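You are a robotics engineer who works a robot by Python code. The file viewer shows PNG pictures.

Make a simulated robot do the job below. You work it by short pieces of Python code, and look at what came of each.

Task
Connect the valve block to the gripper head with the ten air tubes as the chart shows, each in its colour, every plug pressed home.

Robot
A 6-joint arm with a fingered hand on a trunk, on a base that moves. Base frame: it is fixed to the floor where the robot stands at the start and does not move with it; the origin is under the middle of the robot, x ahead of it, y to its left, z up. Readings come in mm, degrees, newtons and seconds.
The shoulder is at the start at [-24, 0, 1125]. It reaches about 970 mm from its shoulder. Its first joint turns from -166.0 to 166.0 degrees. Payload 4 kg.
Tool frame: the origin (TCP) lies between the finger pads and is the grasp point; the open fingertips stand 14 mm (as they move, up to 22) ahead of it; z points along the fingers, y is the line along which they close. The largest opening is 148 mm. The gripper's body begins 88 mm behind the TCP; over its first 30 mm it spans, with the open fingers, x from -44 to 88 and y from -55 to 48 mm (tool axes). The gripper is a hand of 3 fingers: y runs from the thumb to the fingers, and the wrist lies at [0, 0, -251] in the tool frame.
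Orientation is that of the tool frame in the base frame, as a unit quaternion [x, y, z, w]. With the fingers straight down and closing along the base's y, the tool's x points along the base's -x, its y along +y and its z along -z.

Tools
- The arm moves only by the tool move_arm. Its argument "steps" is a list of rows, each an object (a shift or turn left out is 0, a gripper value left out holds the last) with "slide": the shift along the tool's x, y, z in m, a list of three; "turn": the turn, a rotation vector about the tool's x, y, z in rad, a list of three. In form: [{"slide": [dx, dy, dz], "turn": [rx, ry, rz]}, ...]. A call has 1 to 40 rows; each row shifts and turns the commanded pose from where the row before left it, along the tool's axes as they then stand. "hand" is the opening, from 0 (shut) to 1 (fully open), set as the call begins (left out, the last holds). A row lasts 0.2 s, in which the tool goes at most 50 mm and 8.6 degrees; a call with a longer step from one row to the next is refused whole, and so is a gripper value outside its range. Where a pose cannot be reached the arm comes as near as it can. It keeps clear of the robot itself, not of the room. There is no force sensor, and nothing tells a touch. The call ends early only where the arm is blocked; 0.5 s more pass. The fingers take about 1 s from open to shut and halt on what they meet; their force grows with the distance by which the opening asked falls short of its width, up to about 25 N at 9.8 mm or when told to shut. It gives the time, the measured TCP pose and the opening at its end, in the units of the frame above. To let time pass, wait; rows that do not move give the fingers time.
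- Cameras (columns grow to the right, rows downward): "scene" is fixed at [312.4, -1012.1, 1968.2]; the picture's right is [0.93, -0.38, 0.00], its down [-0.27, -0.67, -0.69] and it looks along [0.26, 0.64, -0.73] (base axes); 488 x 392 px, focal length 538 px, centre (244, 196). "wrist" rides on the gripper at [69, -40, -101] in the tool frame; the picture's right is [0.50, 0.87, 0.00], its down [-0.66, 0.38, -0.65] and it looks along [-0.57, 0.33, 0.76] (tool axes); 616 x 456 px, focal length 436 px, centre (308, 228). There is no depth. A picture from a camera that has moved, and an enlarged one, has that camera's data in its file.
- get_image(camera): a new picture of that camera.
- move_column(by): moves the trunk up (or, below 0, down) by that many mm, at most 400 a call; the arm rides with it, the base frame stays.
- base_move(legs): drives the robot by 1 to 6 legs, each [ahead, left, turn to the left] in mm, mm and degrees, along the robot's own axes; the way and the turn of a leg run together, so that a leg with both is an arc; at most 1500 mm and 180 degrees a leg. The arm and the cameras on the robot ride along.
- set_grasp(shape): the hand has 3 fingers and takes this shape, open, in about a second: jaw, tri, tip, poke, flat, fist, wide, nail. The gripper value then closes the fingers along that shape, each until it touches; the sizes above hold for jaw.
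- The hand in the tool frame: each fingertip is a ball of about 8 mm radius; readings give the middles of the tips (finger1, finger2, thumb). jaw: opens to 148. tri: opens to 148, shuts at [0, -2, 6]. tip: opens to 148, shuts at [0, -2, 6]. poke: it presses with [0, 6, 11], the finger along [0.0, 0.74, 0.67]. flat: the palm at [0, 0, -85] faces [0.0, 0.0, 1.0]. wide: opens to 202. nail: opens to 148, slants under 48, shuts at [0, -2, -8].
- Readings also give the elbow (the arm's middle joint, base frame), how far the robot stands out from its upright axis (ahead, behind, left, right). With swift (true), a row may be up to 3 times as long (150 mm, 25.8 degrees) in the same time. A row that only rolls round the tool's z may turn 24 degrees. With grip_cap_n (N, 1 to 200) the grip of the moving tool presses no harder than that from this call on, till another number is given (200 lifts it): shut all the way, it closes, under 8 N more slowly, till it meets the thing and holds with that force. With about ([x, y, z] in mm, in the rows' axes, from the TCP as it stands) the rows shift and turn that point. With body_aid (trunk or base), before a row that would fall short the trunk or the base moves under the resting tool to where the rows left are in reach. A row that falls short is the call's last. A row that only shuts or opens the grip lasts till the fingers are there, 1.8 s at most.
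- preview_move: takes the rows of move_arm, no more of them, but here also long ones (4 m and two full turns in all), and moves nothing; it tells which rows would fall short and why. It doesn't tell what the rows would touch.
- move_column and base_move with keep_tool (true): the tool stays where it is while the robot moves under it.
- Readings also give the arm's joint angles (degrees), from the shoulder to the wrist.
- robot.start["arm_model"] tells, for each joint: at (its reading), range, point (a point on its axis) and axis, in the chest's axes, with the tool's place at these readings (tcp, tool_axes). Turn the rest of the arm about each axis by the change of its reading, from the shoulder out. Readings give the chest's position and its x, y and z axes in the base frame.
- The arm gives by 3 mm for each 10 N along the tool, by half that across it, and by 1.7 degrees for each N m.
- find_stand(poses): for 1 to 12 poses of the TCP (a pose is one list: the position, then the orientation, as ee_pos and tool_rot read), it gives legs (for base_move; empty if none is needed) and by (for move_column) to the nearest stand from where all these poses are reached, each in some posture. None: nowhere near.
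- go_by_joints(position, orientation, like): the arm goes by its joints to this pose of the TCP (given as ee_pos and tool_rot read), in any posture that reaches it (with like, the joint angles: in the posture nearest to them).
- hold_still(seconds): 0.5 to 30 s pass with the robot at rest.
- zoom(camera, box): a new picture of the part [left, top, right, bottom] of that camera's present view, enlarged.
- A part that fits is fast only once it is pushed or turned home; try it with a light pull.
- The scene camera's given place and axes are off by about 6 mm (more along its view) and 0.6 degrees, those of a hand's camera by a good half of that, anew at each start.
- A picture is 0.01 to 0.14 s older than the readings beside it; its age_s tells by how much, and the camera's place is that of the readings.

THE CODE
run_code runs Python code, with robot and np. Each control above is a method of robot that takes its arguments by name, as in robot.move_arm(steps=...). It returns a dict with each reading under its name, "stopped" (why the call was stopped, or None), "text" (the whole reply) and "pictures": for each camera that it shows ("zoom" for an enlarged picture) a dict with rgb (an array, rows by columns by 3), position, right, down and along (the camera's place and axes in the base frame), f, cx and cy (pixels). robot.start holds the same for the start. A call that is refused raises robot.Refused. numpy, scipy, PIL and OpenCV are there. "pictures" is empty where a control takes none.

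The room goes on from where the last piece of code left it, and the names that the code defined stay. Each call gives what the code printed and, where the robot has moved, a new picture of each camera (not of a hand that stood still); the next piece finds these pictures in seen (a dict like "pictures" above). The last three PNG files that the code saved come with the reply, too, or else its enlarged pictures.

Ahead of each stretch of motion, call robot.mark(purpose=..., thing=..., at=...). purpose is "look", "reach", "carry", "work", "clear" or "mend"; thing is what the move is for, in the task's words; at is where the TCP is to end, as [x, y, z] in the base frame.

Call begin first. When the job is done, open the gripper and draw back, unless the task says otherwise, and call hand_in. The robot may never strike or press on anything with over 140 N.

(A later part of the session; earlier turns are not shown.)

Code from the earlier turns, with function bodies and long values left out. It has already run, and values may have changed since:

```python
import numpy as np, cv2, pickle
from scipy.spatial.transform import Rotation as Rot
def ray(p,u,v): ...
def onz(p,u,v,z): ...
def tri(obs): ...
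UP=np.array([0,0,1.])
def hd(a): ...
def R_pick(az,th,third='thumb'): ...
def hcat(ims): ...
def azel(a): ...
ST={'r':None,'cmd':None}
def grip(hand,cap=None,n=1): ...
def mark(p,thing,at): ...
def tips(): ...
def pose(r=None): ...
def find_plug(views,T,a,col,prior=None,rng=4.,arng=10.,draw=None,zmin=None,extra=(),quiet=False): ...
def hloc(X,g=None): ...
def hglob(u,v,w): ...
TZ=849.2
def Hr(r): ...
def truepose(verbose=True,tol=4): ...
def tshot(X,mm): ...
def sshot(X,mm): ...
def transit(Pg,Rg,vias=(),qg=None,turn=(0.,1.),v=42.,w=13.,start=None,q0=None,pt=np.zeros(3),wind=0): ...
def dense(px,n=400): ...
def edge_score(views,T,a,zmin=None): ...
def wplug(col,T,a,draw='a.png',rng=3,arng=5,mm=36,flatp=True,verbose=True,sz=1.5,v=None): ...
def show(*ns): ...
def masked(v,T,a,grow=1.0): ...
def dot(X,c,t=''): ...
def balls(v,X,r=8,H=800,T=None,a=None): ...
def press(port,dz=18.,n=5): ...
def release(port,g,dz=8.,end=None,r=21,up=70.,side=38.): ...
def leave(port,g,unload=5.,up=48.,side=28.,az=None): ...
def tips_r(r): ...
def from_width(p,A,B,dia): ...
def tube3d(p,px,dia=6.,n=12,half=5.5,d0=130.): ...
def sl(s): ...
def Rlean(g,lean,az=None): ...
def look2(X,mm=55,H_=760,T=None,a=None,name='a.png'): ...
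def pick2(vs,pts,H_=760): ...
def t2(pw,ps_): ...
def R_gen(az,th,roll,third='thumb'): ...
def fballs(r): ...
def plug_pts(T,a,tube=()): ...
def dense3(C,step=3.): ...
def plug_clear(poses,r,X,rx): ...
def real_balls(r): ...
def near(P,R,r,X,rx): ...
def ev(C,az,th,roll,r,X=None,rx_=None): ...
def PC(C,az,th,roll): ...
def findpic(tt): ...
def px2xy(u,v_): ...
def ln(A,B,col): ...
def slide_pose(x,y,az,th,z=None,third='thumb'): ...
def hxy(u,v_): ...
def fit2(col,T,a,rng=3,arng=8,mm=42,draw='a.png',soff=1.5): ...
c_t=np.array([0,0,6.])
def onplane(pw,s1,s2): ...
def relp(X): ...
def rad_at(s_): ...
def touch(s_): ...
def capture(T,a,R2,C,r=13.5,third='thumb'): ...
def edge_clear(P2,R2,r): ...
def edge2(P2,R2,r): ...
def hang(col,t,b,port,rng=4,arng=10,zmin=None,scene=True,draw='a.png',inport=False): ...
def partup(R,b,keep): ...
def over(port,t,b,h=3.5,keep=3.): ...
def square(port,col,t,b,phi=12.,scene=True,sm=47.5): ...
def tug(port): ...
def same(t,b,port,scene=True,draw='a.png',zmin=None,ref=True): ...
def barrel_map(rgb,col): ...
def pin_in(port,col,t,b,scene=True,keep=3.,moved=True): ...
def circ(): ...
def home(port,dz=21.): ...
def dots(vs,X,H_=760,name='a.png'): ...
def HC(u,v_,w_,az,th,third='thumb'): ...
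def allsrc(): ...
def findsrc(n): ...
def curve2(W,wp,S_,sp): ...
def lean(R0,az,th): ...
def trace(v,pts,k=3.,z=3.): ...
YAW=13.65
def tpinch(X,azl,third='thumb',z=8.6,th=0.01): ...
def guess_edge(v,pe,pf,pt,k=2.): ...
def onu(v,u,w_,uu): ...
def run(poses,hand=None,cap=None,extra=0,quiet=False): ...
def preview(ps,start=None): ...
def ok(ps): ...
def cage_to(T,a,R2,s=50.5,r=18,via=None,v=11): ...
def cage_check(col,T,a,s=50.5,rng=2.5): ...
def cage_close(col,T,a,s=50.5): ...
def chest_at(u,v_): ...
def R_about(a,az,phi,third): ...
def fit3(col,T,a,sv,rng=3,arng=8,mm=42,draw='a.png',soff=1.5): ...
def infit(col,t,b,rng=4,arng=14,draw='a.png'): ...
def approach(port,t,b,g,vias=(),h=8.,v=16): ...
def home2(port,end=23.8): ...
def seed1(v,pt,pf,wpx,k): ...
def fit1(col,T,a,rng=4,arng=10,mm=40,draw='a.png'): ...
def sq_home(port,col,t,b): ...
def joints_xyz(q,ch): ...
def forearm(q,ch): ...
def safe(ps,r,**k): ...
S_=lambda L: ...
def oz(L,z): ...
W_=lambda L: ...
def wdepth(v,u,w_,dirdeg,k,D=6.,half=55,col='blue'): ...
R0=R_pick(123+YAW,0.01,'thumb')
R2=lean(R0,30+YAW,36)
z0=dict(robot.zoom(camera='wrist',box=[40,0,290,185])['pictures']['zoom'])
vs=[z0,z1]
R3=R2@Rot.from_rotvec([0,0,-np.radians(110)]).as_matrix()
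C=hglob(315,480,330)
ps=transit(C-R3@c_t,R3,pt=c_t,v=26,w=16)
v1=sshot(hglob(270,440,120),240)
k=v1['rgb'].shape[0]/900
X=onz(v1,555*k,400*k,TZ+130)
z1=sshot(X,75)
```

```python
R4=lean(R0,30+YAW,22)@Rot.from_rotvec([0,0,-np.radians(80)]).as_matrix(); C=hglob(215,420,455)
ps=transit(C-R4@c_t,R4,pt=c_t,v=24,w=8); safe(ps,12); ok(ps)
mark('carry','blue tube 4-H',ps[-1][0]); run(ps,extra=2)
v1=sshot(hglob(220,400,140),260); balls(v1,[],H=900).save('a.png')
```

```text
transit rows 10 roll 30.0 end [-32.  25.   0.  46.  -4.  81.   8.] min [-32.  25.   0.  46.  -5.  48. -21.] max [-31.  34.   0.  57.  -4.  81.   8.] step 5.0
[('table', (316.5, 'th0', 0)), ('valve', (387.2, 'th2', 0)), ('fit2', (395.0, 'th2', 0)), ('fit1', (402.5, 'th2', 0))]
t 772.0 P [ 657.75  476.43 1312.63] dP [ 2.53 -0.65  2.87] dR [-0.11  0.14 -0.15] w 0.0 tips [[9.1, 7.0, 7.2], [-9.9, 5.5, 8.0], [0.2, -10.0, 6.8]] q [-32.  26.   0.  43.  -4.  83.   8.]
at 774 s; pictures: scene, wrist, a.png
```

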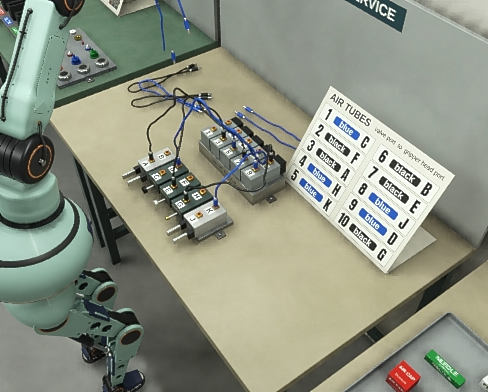

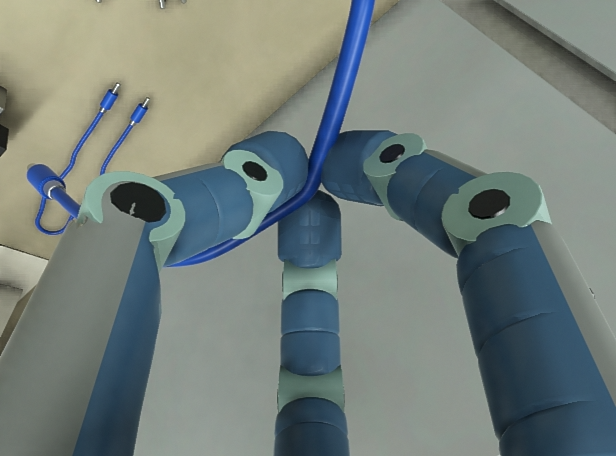

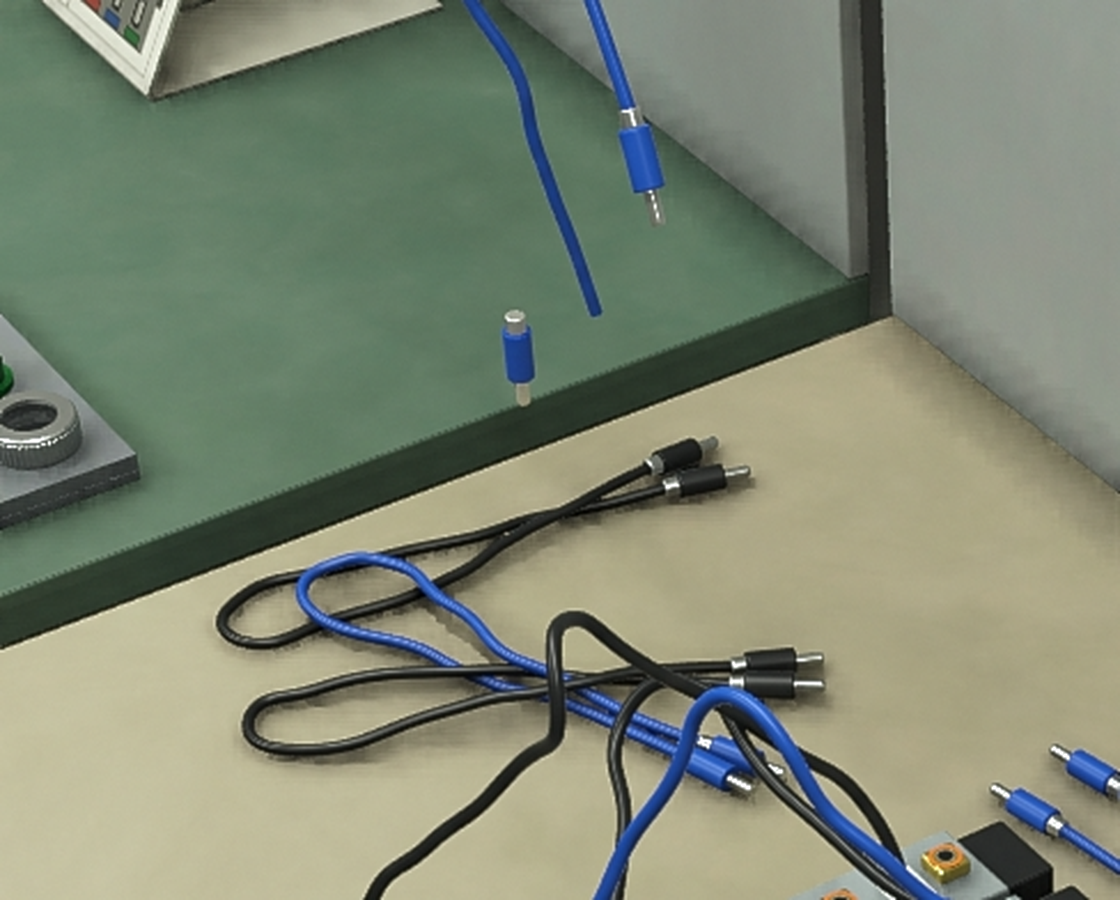

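```python
r=robot.hold_still(seconds=2.0); ST['r']=r
v1=sshot(hglob(220,400,140),260); balls(v1,[],H=900).save('a.png')
```

```text
at 778 s; pictures: scene, wrist, a.png
```

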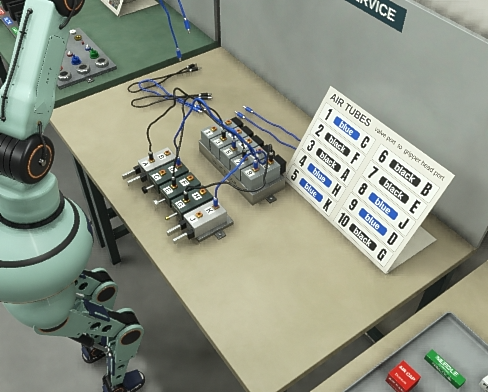

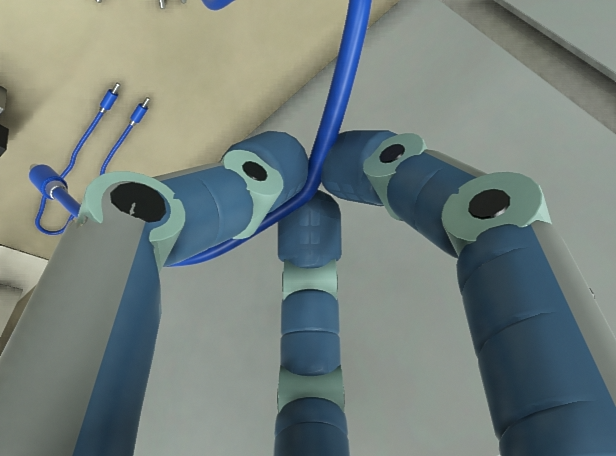

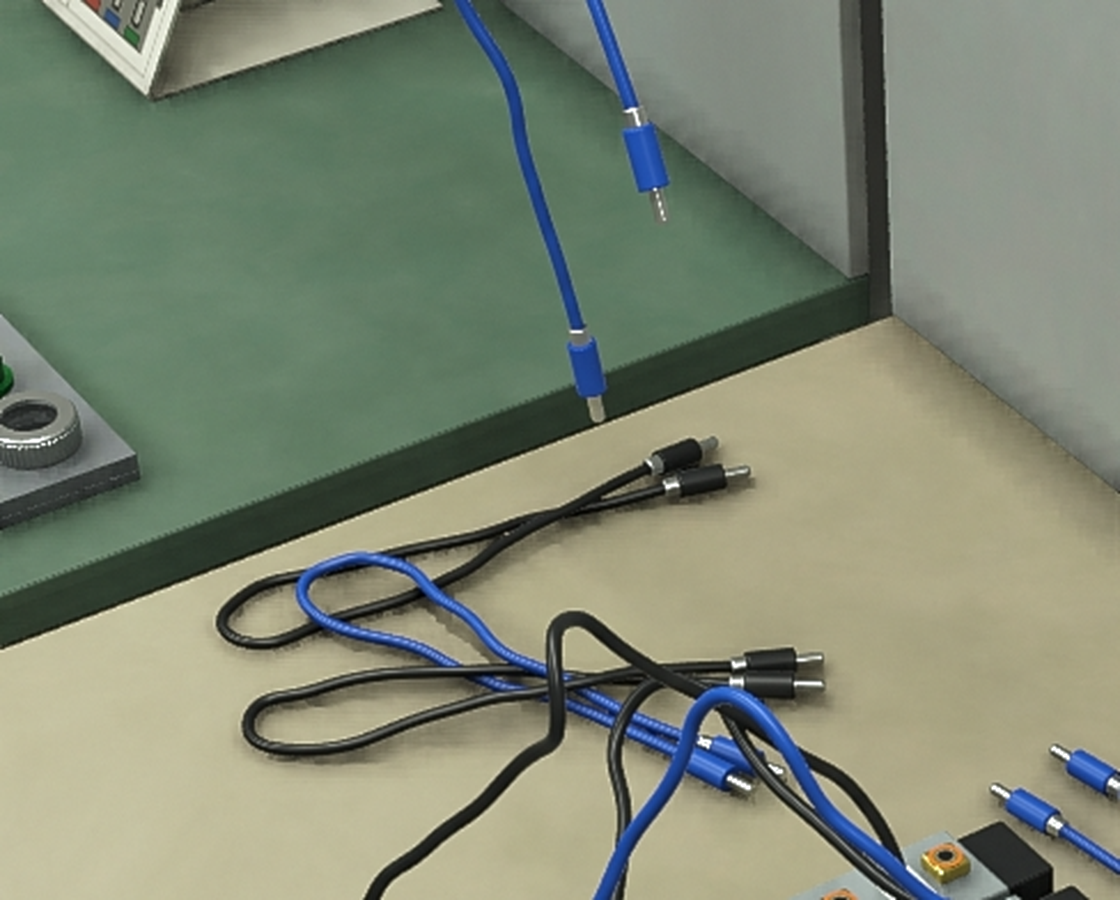

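```python
R5=R_pick(90+YAW,0.01,'thumb'); C=hglob(25,375,300)
ps=transit(C-R5@c_t,R5,vias=[hglob(110,395,400)],pt=c_t,v=26,w=10); safe(ps,12); ok(ps)
mark('carry','blue tube 4-H',ps[-1][0]); run(ps,extra=3)
truepose(verbose=False); v0=tshot(C-UP*150,200); v1=sshot(C-UP*170,230); vs=[v0,v1]; hcat([balls(v_,[],H=760) for v_ in vs]).save('a.png')
```

```text
transit rows 16 roll 113.0 end [-39.   8.   0.  95.  -5.  71. 130.] min [-39.   8.   0.  43.  -5.  71.   8.] max [-32.  26.   0.  95.  -4.  83. 130.] step 10.0
[('table', (290.5, 'f10', 15)), ('plugA', (300.8, 'f20', 15)), ('mod', (312.7, 'f10', 15)), ('fitB', (320.2, 'f10', 15))]
t 782.3 P [ 482.16  391.51 1155.96] dP [-0.68  1.46  0.76] dR [-0.43  0.05 -0.27] w 0.0 tips [[9.1, 7.0, 7.2], [-9.9, 5.5, 8.0], [0.2, -8.8, 7.1]] q [-39.   9.   0.  94.  -5.  72. 130.]
at 783 s; pictures: scene, wrist, a.png
```

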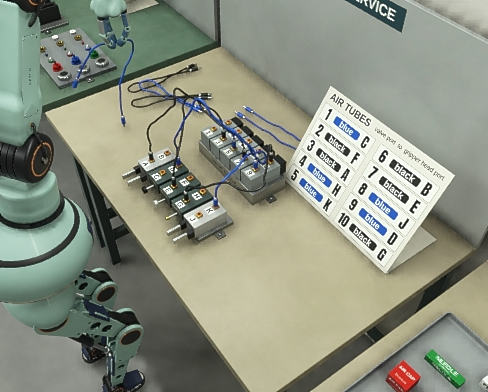

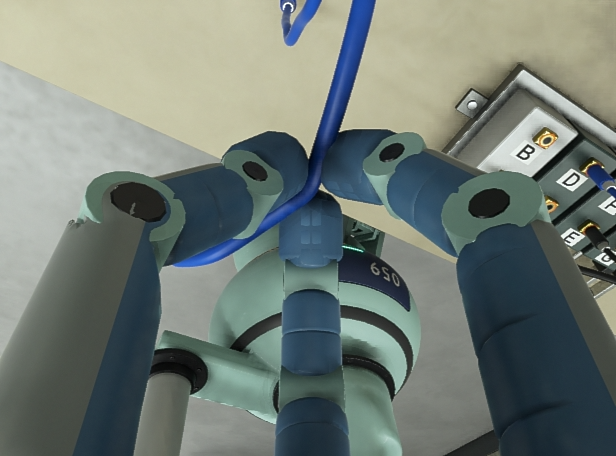

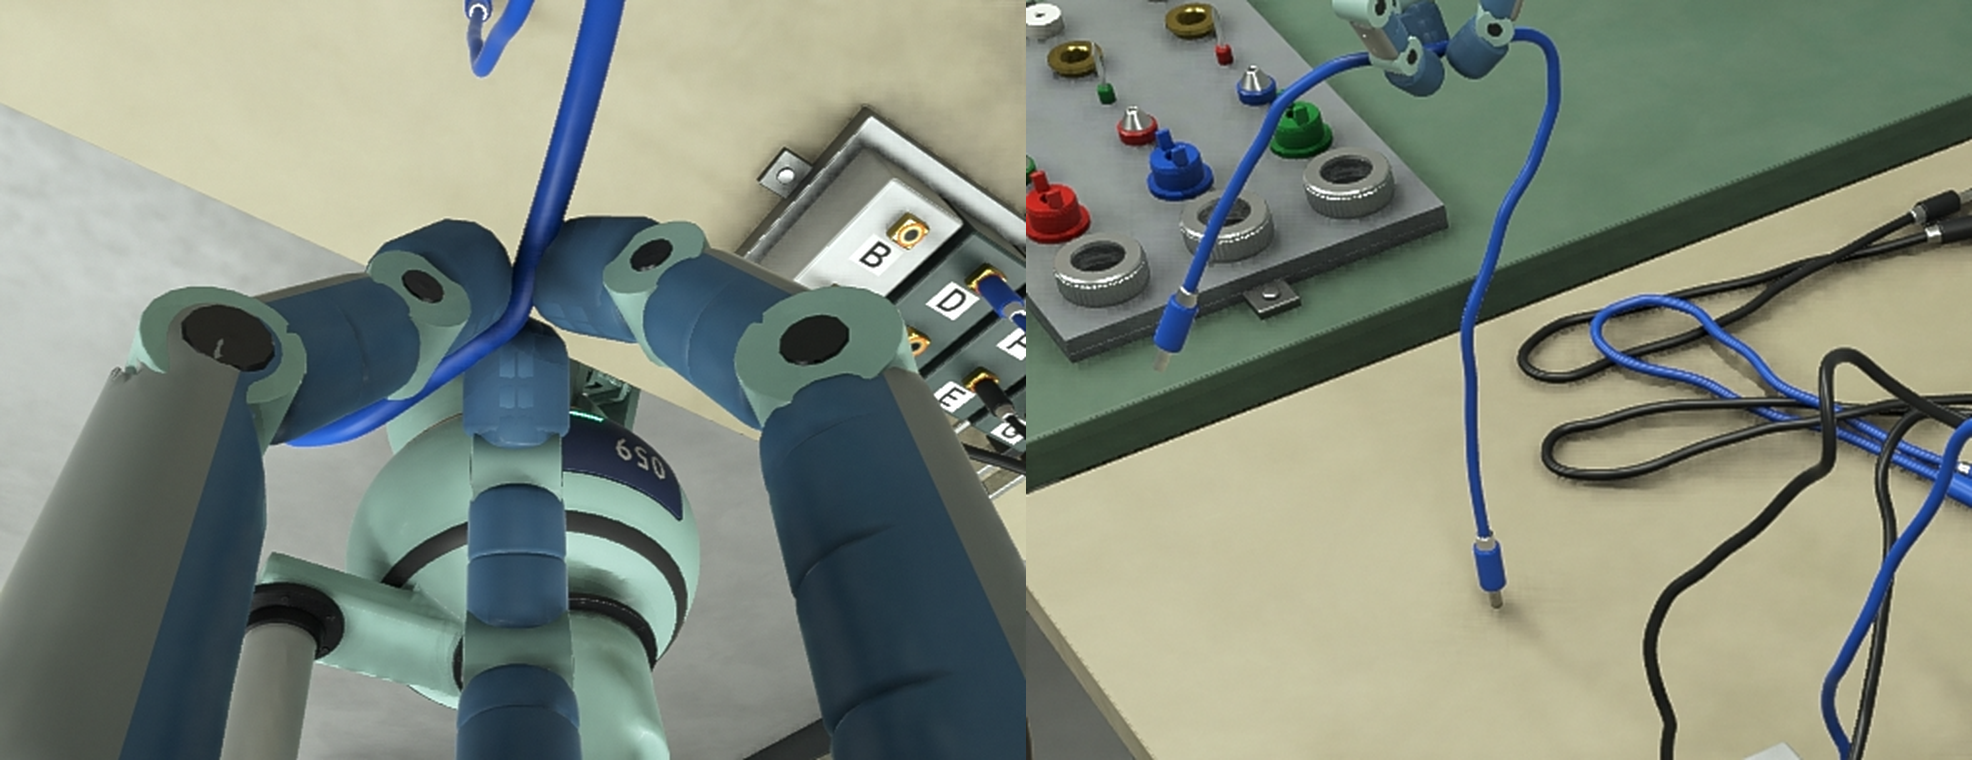

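```python
k1=vs[1]['rgb'].shape[0]/760; w0=1026; c=circ()
for z in (120,140,160,180): X=onz(vs[1],*S_([(1162,368)])[0],TZ+z); print(z,hloc(X).round(),np.linalg.norm(X-c).round())
R6=R_pick(104+YAW,0.01,'thumb'); C=hglob(-72,352,45)
ps=transit(C-R6@c_t,R6,vias=[hglob(0,370,278),hglob(-60,360,225),hglob(-92,354,150),hglob(-88,352,90)],pt=c_t,v=22,w=5); safe(ps,12); ok(ps)
mark('carry','blue tube 4-H',ps[-1][0]); run(ps,extra=1)
truepose(verbose=False); v0=tshot(hglob(-170,352,0),150); v1=sshot(hglob(-80,340,0),190); vs=[v0,v1]; hcat([balls(v_,[],H=760) for v_ in vs]).save('a.png')
```

```text
120 [-96. 489. 120.] 244.0
140 [-103.  460.  140.] 221.0
160 [-111.  432.  160.] 202.0
180 [-118.  403.  180.] 188.0
transit rows 19 roll -14.0 end [-42.  20.   0. 129. -12.  25. 128.] min [-46.   2.   0.  94. -12.  25. 128.] max [-39.  20.   0. 130.  -5.  72. 132.] step 4.0
[('table', (35.5, 'f10', 18)), ('tabL', (158.1, 'f10', 18)), ('mod', (163.1, 'f22', 18)), ('plate', (165.5, 'f21', 18))]
t 787.0 P [395.94 344.58 901.41] dP [ 1.93 -0.23  1.21] dR [-0.2   0.1  -0.41] w 0.0 tips [[10.0, 6.0, 7.3], [-9.9, 5.5, 8.0], [-0.2, -9.5, 5.7]] q [-42.  20.   0. 129. -12.  26. 128.]
at 787 s; pictures: scene, wrist, a.png
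```

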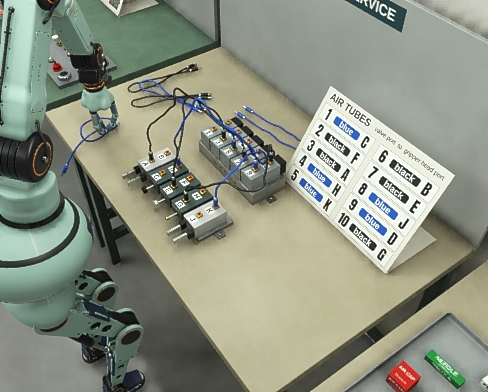

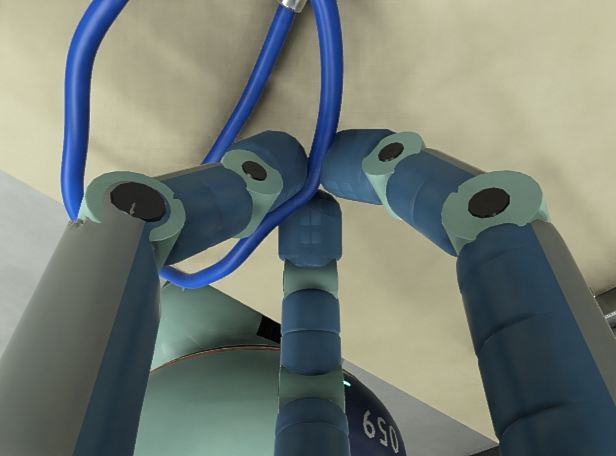

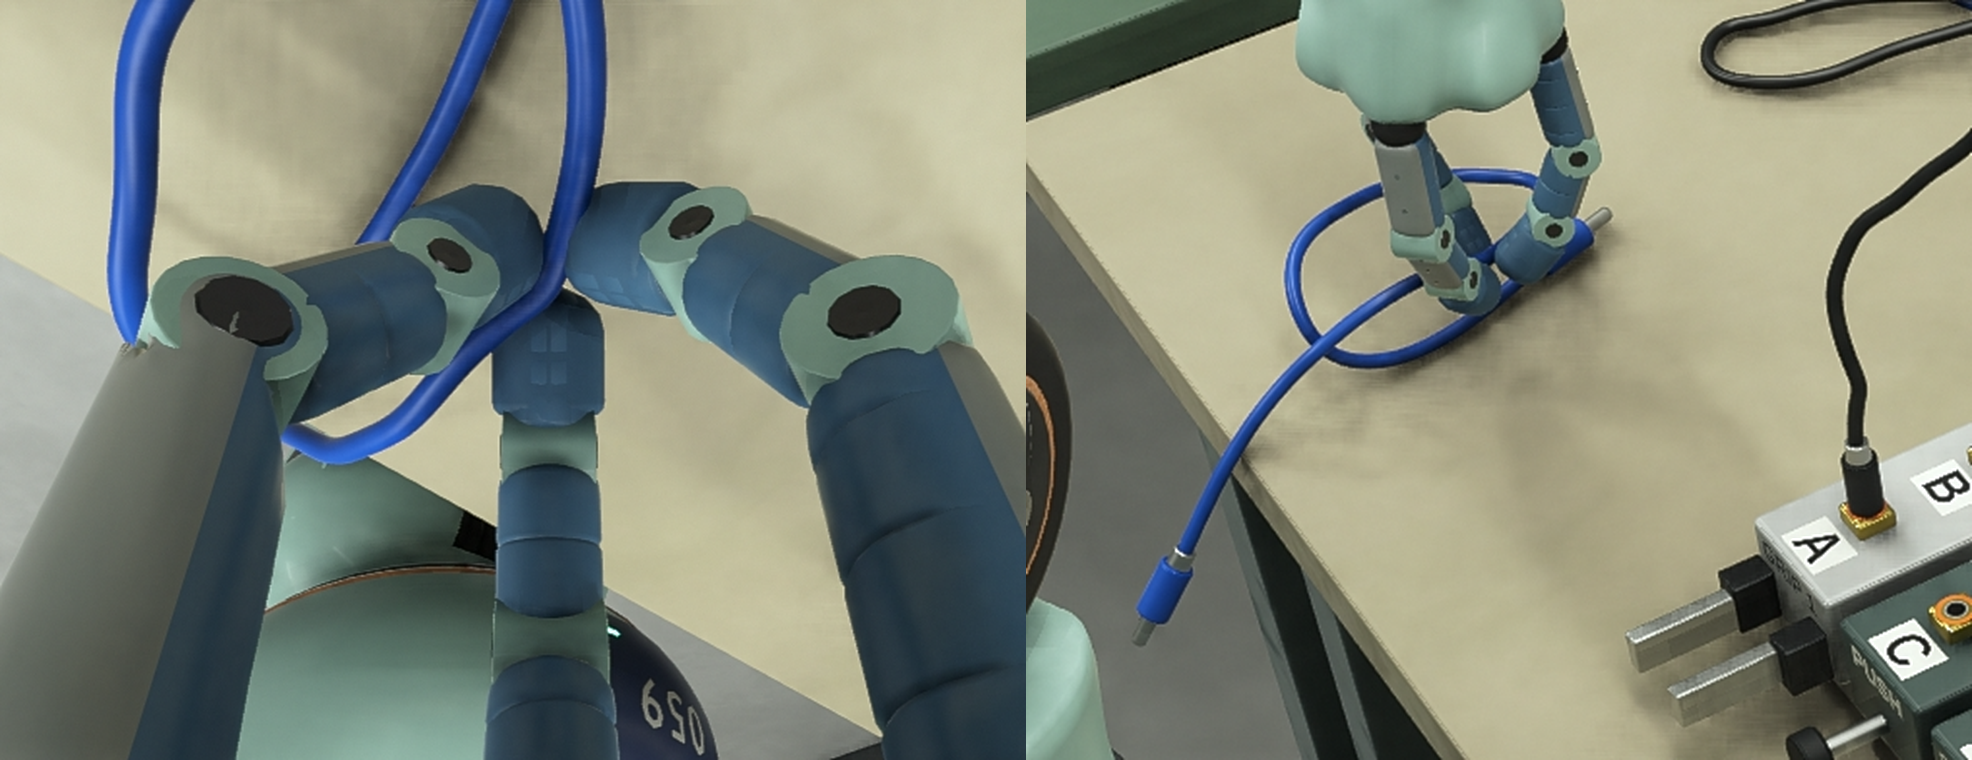

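```python
k1=vs[1]['rgb'].shape[0]/760
T,a=guess_edge(vs[1],(1240-1026,448),(1184-1026,548),(1141-1026,642),k=1/k1)
T,a=find_plug([sshot(T-a*25,50)],T,a,'blue',rng=4,arng=8,quiet=True); print(hloc(T),azel(a),hloc(T-a*51))
print(oz([(1600,216),(1550,262),(1480,320),(1420,350),(1360,362),(1310,335),(1292,275)],[6,6,4,3,3,5,10]))
```

```text
edge [-178.  358.    3.] ferrule [-217.  322.   -1.] azel (-121.0, -7.0)
[-243.9   319.93  -33.23] (-123.9, -7.0) [-206.57  354.11  -27.  ]
[[  -6.  401.    6.]
 [ -35.  386.    6.]
 [ -72.  372.    4.]
 [ -98.  370.    3.]
 [-120.  377.    3.]
 [-130.  401.    5.]
 [-123.  433.   10.]]
at 787 s; pictures: 2168_zoom.png
```

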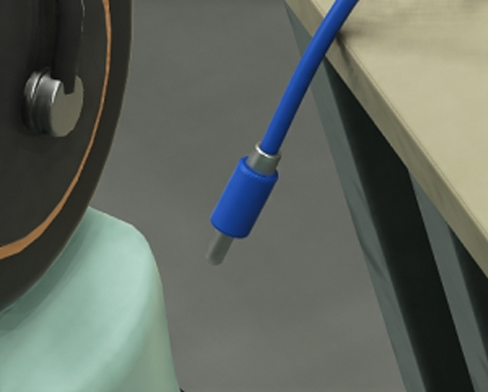

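```python
def onv(v,u,w_,v0):
    o=hloc(np.array(v['position'])); d=hloc(np.array(v['position'])+ray(v,u,w_))-o; return o+d*(v0-o[1])/d[1]
for v0_ in (355,362,370):
    F=onv(vs[1],*S_([(1184,548)])[0],v0_); Tt=onv(vs[1],*S_([(1141,642)])[0],v0_); print(F.round(),Tt.round(),np.linalg.norm(F-Tt).round(),np.linalg.norm(F-[-177.5,358,3]).round())
```

```text
[-210.  355.  -30.] [-237.  355.  -65.] 44.0 46.0
[-209.  362.  -36.] [-236.  362.  -72.] 44.0 50.0
[-207.  370.  -43.] [-234.  370.  -79.] 45.0 56.0
at 787 s; pictures: none, as the robot has not moved
```

```python
P,R=pose(); C=hglob(-70,352,16)
ps=transit(C-R6@c_t,R6,pt=c_t,v=14); safe(ps,12); mark('carry','blue tube 4-H',ps[-1][0]); run(ps,extra=0)
mark('clear','blue tube 4-H',ps[-1][0]+UP*20); grip(Hr(21),200)
vs=look2(hglob(-130,360,0),120)
```

```text
transit rows 4 roll -0.0 end [-41.  25.   0. 129. -14.  21. 130.] min [-42.  20.   0. 129. -14.  21. 128.] max [-41.  25.   0. 129. -12.  26. 130.] step 2.0
[('table', (6.5, 'f10', 3)), ('tabL', (148.5, 'f11', 3)), ('plate', (154.8, 'f22', 3)), ('mod', (159.2, 'f22', 3))]
t 788.2 P [396.64 346.57 872.32] dP [0.69 1.29 1.12] dR [-0.12  0.11 -0.47] w 0.0 tips [[10.0, 6.0, 7.3], [-9.9, 5.5, 8.0], [-0.2, -9.5, 5.7]] q [-42.  24.   0. 129. -13.  22. 130.]
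t 789.2 P [396.59 346.7  872.34] dP [0.64 1.42 1.14] dR [-0.14  0.11 -0.42] w 26.2 tips [[18.1, 10.6, 6.2], [-18.2, 9.6, 5.3], [-0.3, -20.5, 6.2]] q [-42.  24.   0. 129. -13.  22. 130.]
at 789 s; pictures: scene, wrist, a.png
```

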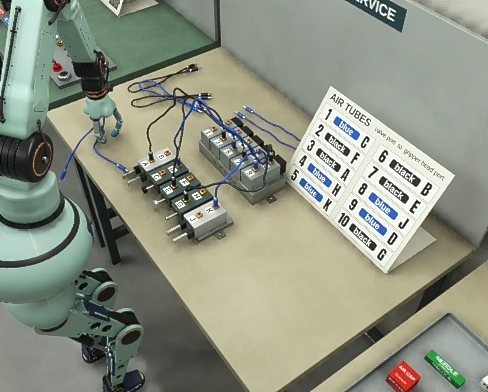

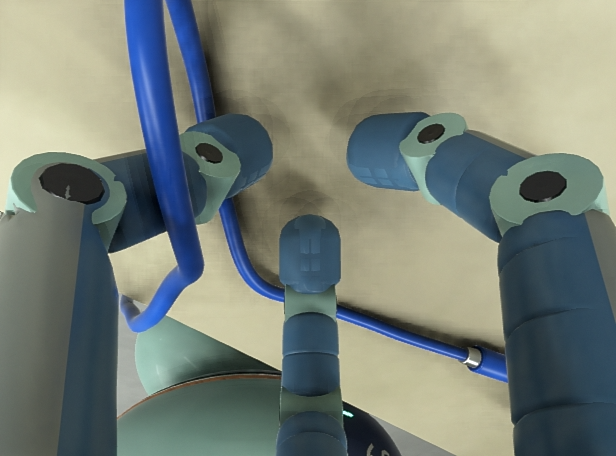

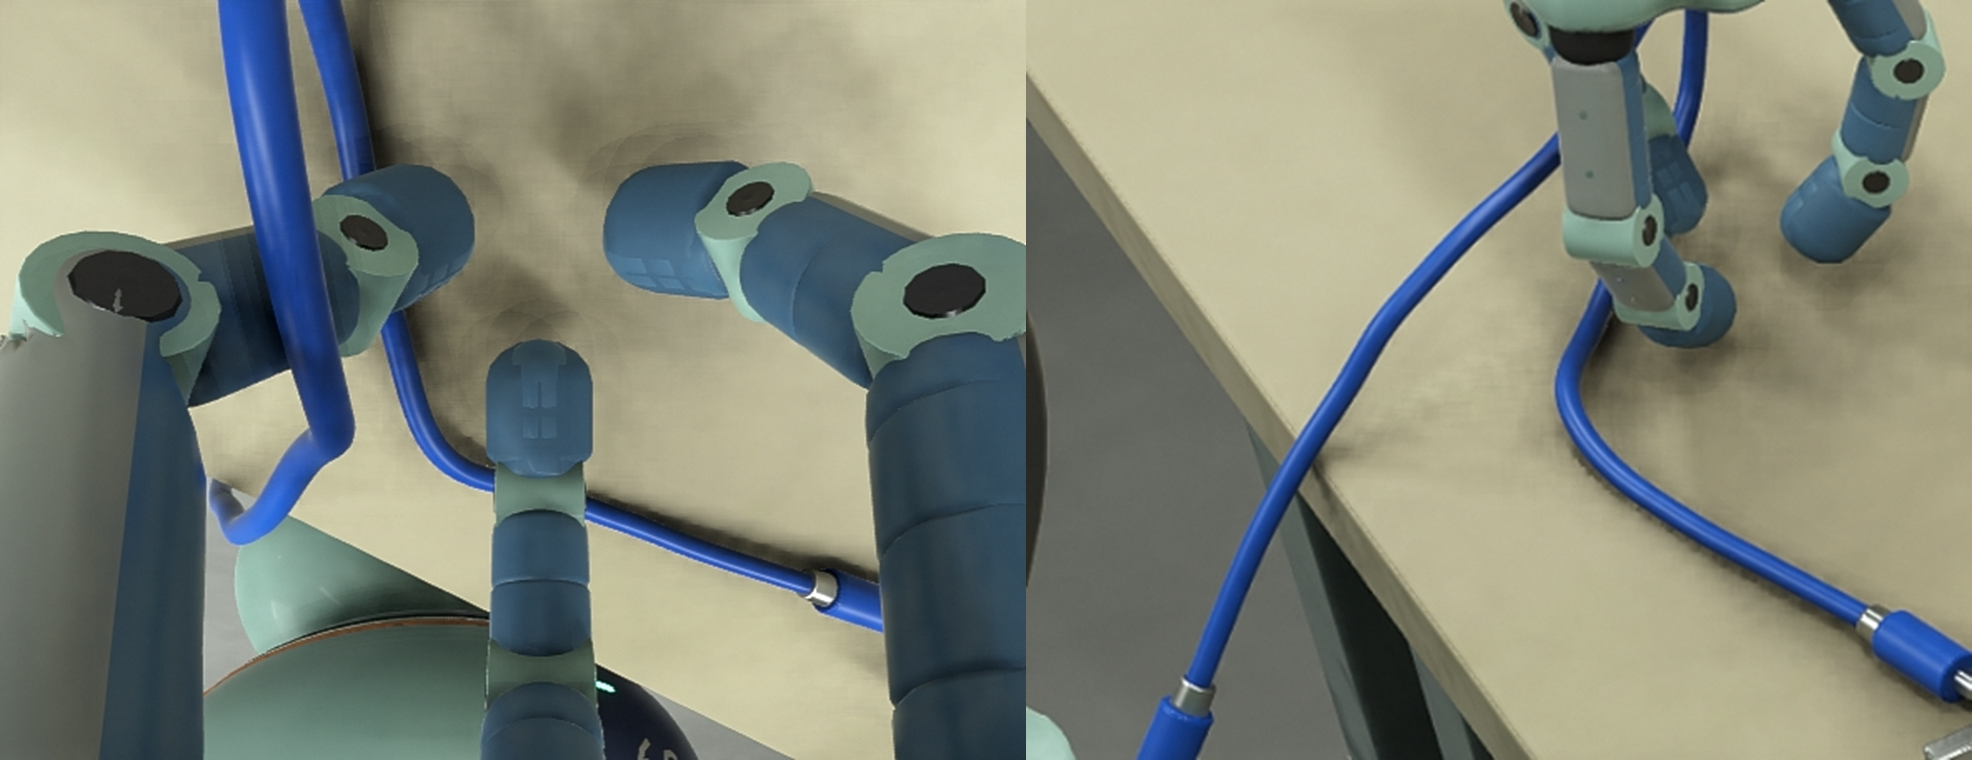

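```python
P,R=ST['cmd']; e=hd(100+YAW)
ps=[(P+e*d+UP*z,R) for d,z in [(3,0),(9,0),(16,0),(23,.5),(28,1),(31,2)]]; safe(ps,60)
mark('clear','blue tube 4-H',ps[-1][0]); run(ps,hand=Hr(60),extra=1)
vs=look2(hglob(-130,380,0),140)
```

```text
[('table', (6.5, 'f10', 2)), ('tabL', (136.6, 'f11', 0)), ('plate', (140.2, 'f21', 0)), ('bar', (143.4, 'f22', 0))]
t 790.9 P [381.8  375.31 874.18] dP [-1.72  1.64  0.98] dR [-0.31  0.15 -0.44] w 102.9 tips [[50.3, 31.1, 5.5], [-52.2, 30.4, 5.4], [0.3, -60.4, 5.9]] q [-46.  26.   0. 126. -13.  24. 133.]
at 791 s; pictures: scene, wrist, a.png
```

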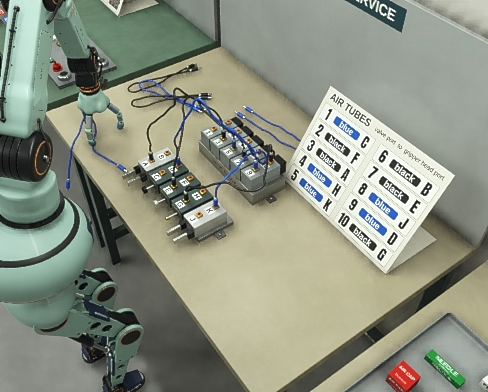

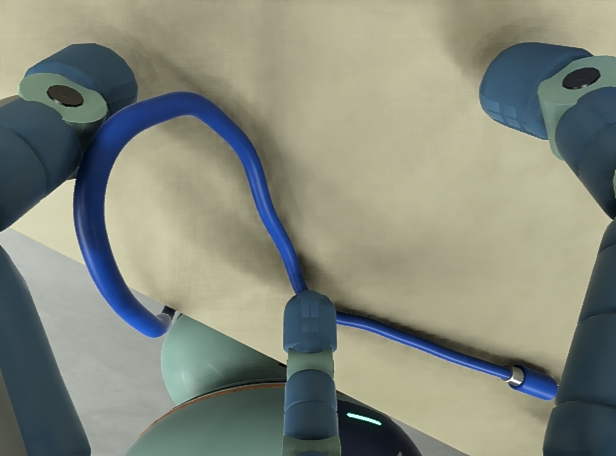

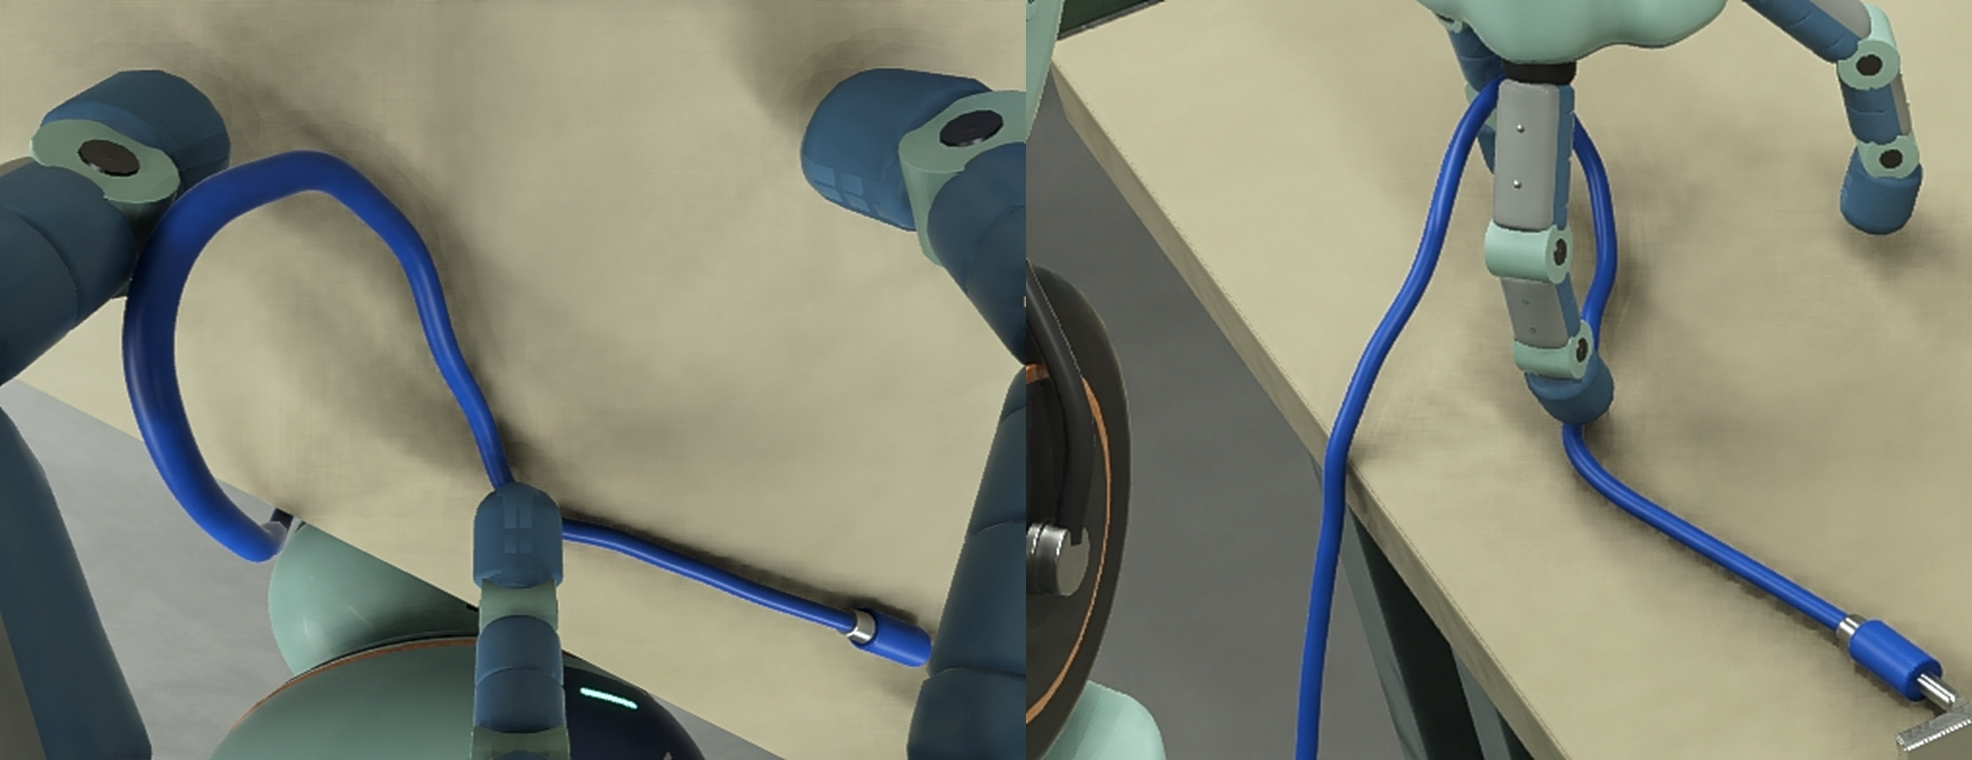

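```python
k0=vs[0]['rgb'].shape[0]/760; k1=vs[1]['rgb'].shape[0]/760
print('a'); A=curve2(vs[0],W_([(262,545),(215,510),(175,440),(150,360),(155,280)]),vs[1],S_([(1330,520),(1338,450),(1365,375),(1410,290),(1440,210),(1465,135),(1498,85)]))
print('b'); B=curve2(vs[0],W_([(385,215),(420,275),(440,340),(470,405),(498,470)]),vs[1],S_([(1578,125),(1598,180),(1607,240),(1600,290),(1590,335),(1575,430)]))
print([hloc(x).round() for x in tips()])
v2=sshot(hglob(-200,350,-70),130); balls(v2,[],H=700).save('b.png')
```

```text
a
(157.2, 327.0) [[-129.0, 397.0, 49.0]] 0.0
(129.0, 306.0) [[-113.0, 412.0, 59.0], [-111.0, 412.0, 60.0]] 0.0
(105.0, 264.0) [[-110.0, 421.0, 52.0]] 0.8
(90.0, 216.0) [[-110.0, 430.0, 42.0], [-97.0, 431.0, 54.0]] 0.0
(93.0, 168.0) [[-131.0, 434.0, 1.0]] 0.0
b
(231.0, 129.0) [[-80.0, 412.0, 15.0]] 0.0
(252.0, 165.0) [[-83.0, 402.0, 18.0]] 0.0
(264.0, 204.0) [[-85.0, 395.0, 29.0]] 0.0
(282.0, 243.0) [[-88.0, 385.0, 36.0]] 0.0
(298.8, 282.0) [[-90.0, 376.0, 44.0]] 0.0
[array([-21., 366.,  19.]), array([-120.,  343.,   20.]), array([-91., 443.,  19.])]
at 791 s; pictures: b.png
```

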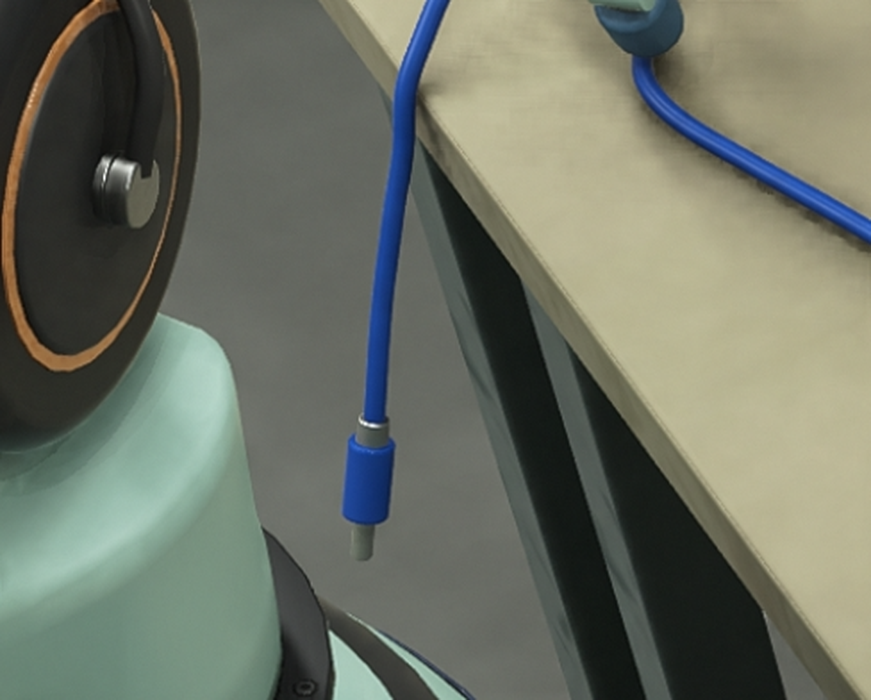

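```python
for p in [(720,572,-20),(470,405,-62),(440,340,-70),(420,275,-72),(385,215,-50),(345,183,-35),(260,180,22),(205,205,40),(152,300,82),(155,380,-76),(180,455,-62),(215,510,-52)]:
    X,w_=wdepth(vs[0],*p,k0,D=5.7,half=42 if p[0]<300 else 30); print(p,X,w_,hloc(onz(vs[0],p[0]*k0,p[1]*k0,TZ+3)).round())
```

```text
(720, 572, -20) [-86.9 315.8  38.2] 27.25 [-113.  267.    3.]
(470, 405, -62) [-111.  366.    4.] 24.75 [-112.  365.    3.]
(440, 340, -70) [-106.1  379.9   -3.3] 25.25 [-102.  383.    3.]
(420, 275, -72) [-96.  393.8  -4. ] 27.0 [-92. 396.   3.]
(385, 215, -50) [-85.6 410.1   5.1] 30.75 [-86. 410.   3.]
(345, 183, -35) [-82.8 419.7   9.1] 33.0 [-86. 419.   3.]
(260, 180, 22) [-81.9 431.7  26.3] 41.25 [-96. 430.   3.]
(205, 205, 40) [-83.6 435.8  37.1] 46.25 [-108.  435.    3.]
(152, 300, 82) [-93.7 434.8  47.3] 48.5 [-135.  433.    3.]
(155, 380, -76) [-101.4  429.2   52.7] 47.0 [-155.  422.    3.]
(180, 455, -62) [-111.   420.2   54.4] 43.25 [-175.  407.    3.]
(215, 510, -52) [-124.2  408.7   50.6] 37.75 [-188.  390.    3.]
at 791 s; pictures: none, as the robot has not moved
```

```python
P,R=pose(); ST['cmd']=(P,R); c0=P+R@c_t
def stage(f):
    az=104+28*f; r=60-39*f; th=hglob(-91-6*f,443-2*f,19+6*f); Rr=R_pick(az+YAW,0.01,'thumb'); return th-hd(az+YAW)*r-Rr@c_t,Rr
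print(stage(0)[0]-P)
ps=[stage(f) for f in np.linspace(0,.5,7)[1:]]; safe(ps,45); ok(ps)
mark('mend','blue tube 4-H',stage(1)[0]); run(ps,hand=Hr(40.5),cap=4,extra=0)
vs=look2(hglob(-100,415,25),80); print([hloc(x).round() for x in tips()])
```

```text
[0.12 0.27 0.03]
[('table', (10.0, 'f10', 0)), ('tabL', (176.5, 'f11', 0)), ('plate', (176.8, 'f21', 0)), ('carrier', (180.9, 'f22', 0))]
t 793.1 P [381.61 396.59 876.81] dP [ 3.3  -0.22 -0.39] dR [ 0.1  -0.12  0.15] w 64.5 tips [[33.5, 20.4, 6.2], [-34.4, 20.4, 5.9], [-0.4, -40.5, 5.3]] q [-48.  27.   0. 122. -13.  26. 120.]
[array([-33., 403.,  22.]), array([-93., 371.,  22.]), array([-91., 441.,  22.])]
at 793 s; pictures: scene, wrist, a.png
```

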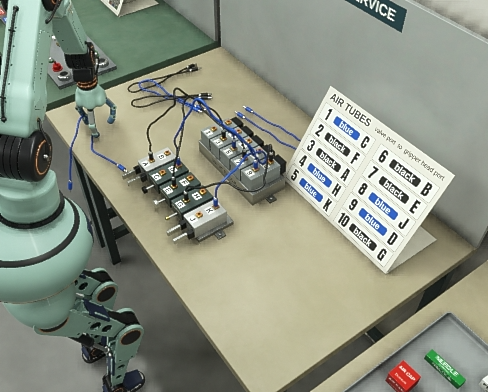

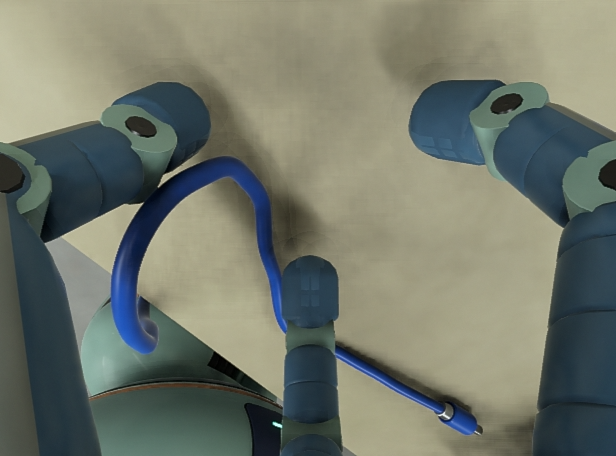

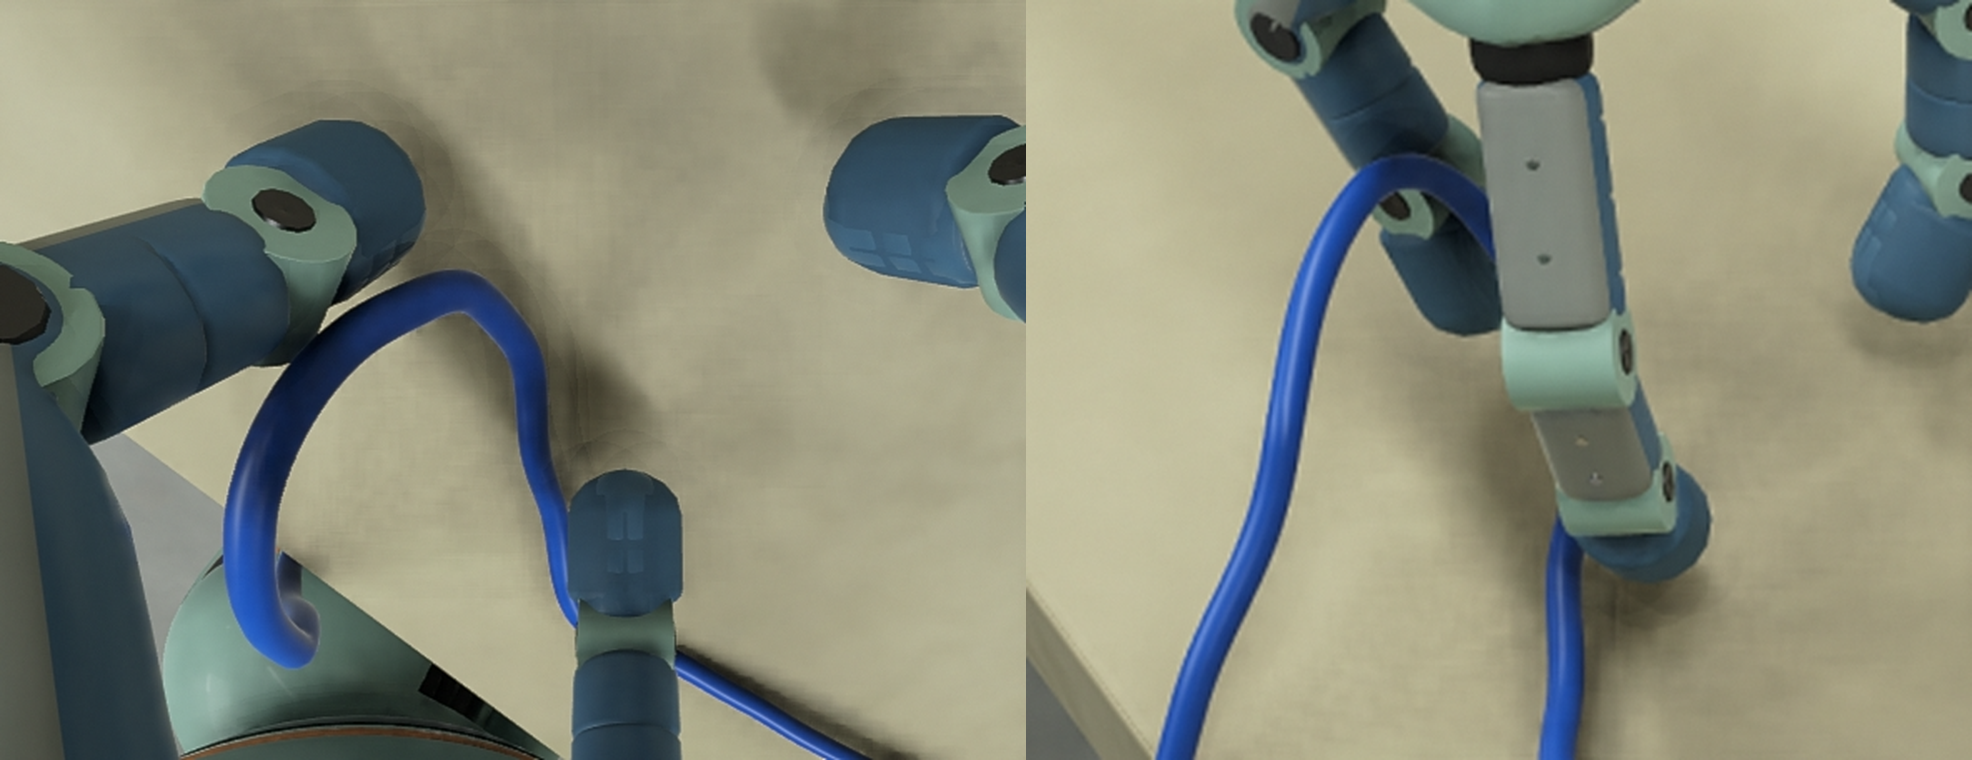

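```python
k0=vs[0]['rgb'].shape[0]/760; k1=vs[1]['rgb'].shape[0]/760
for p in [(535,460,-78),(530,385,-88),(505,325,-52),(410,300,25),(350,335,38),(295,395,58),(260,470,75),(250,540,90),(262,610,-65)]:
    X,w_=wdepth(vs[0],*p,k0,D=5.7,half=42 if p[0]<400 else 32); print(p,X,w_,hloc(onz(vs[0],p[0]*k0,p[1]*k0,TZ+3)).round())
A=curve2(vs[0],W_([(410,300),(350,335),(295,395),(260,470),(250,540),(262,610),(290,650)]),vs[1],S_([(1490,235),(1455,190),(1415,172),(1370,182),(1330,235),(1300,320),(1280,430),(1255,560),(1215,640),(1180,740)]))
```

```text
(535, 460, -78) [-117.3  367.5   -8.9] 26.25 [-110.  376.    3.]
(530, 385, -88) [-101.9  390.2   -0.9] 30.0 [-100.  393.    3.]
(505, 325, -52) [-95.2 406.3   3.7] 32.75 [-96. 406.   3.]
(410, 300, 25) [-90.7 429.2  29.8] 43.0 [-106.  419.    3.]
(350, 335, 38) [-96.6 432.2  36.7] 45.25 [-120.  419.    3.]
(295, 395, 58) [-100.9  433.7   47.4] 49.25 [-138.  414.    3.]
(260, 470, 75) [-108.   430.4   53.5] 50.25 [-159.  404.    3.]
(250, 540, 90) [-117.   423.5   55.3] 48.5 [-177.  390.    3.]
(262, 610, -65) [-132.8  408.9   51.1] 43.0 [-193.  371.    3.]
(246.0, 180.0) [[-88.0, 434.0, 37.0]] 4.1
(210.0, 201.0) [[-92.0, 436.0, 44.0]] 0.0
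(177.0, 237.0) [[-97.0, 436.0, 52.0]] 0.0
(156.0, 282.0) [[-104.0, 433.0, 58.0]] 0.0
(150.0, 324.0) [[-109.0, 428.0, 62.0], [-136.0, 413.0, 39.0]] 0.0
(157.2, 366.0) [[-113.0, 421.0, 66.0], [-135.0, 407.0, 49.0]] 0.0
(174.0, 390.0) [[-110.0, 417.0, 70.0], [-144.0, 394.0, 45.0]] 0.0
at 793 s; pictures: none, as the robot has not moved
```

```python
P,R=pose(); err=P-ST['cmd'][0]; c0=hloc(P+R@c_t); ST['cmd']=(P,R); print(c0)
def stage(f):
    az=118+14*f; Rr=R_pick(az+YAW,0.01,'thumb'); c=c0*(1-f)+np.array([-92,424.5,26])*f; return hglob(*c)-Rr@c_t,Rr
ps=[stage(f) for f in (.15,.36,.57,.77,.93,1)]; safe(ps,22); ok(ps)
run(ps,hand=Hr(21),cap=4,extra=0)
vs=look2(hglob(-95,422,25),70); print([hloc(x).round() for x in tips()])
```

```text
[-71.82 405.25  21.61]
[('table', (12.8, 'f10', 0)), ('tabL', (192.5, 'f22', 0)), ('plate', (195.6, 'f22', 0)), ('mod', (200.2, 'f22', 0))]
t 794.8 P [357.45 409.64 881.69] dP [-0.01 -0.9   0.49] dR [ 0.15  0.04 -0.36] w 25.8 tips [[18.9, 10.2, 6.0], [-18.6, 10.6, 5.9], [-0.1, -20.8, 5.7]] q [-51.  27.   0. 122. -13.  26. 110.]
[array([-71., 428.,  27.]), array([-99., 403.,  27.]), array([-106.,  439.,   27.])]
at 798 s; pictures: scene, wrist, a.png
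```

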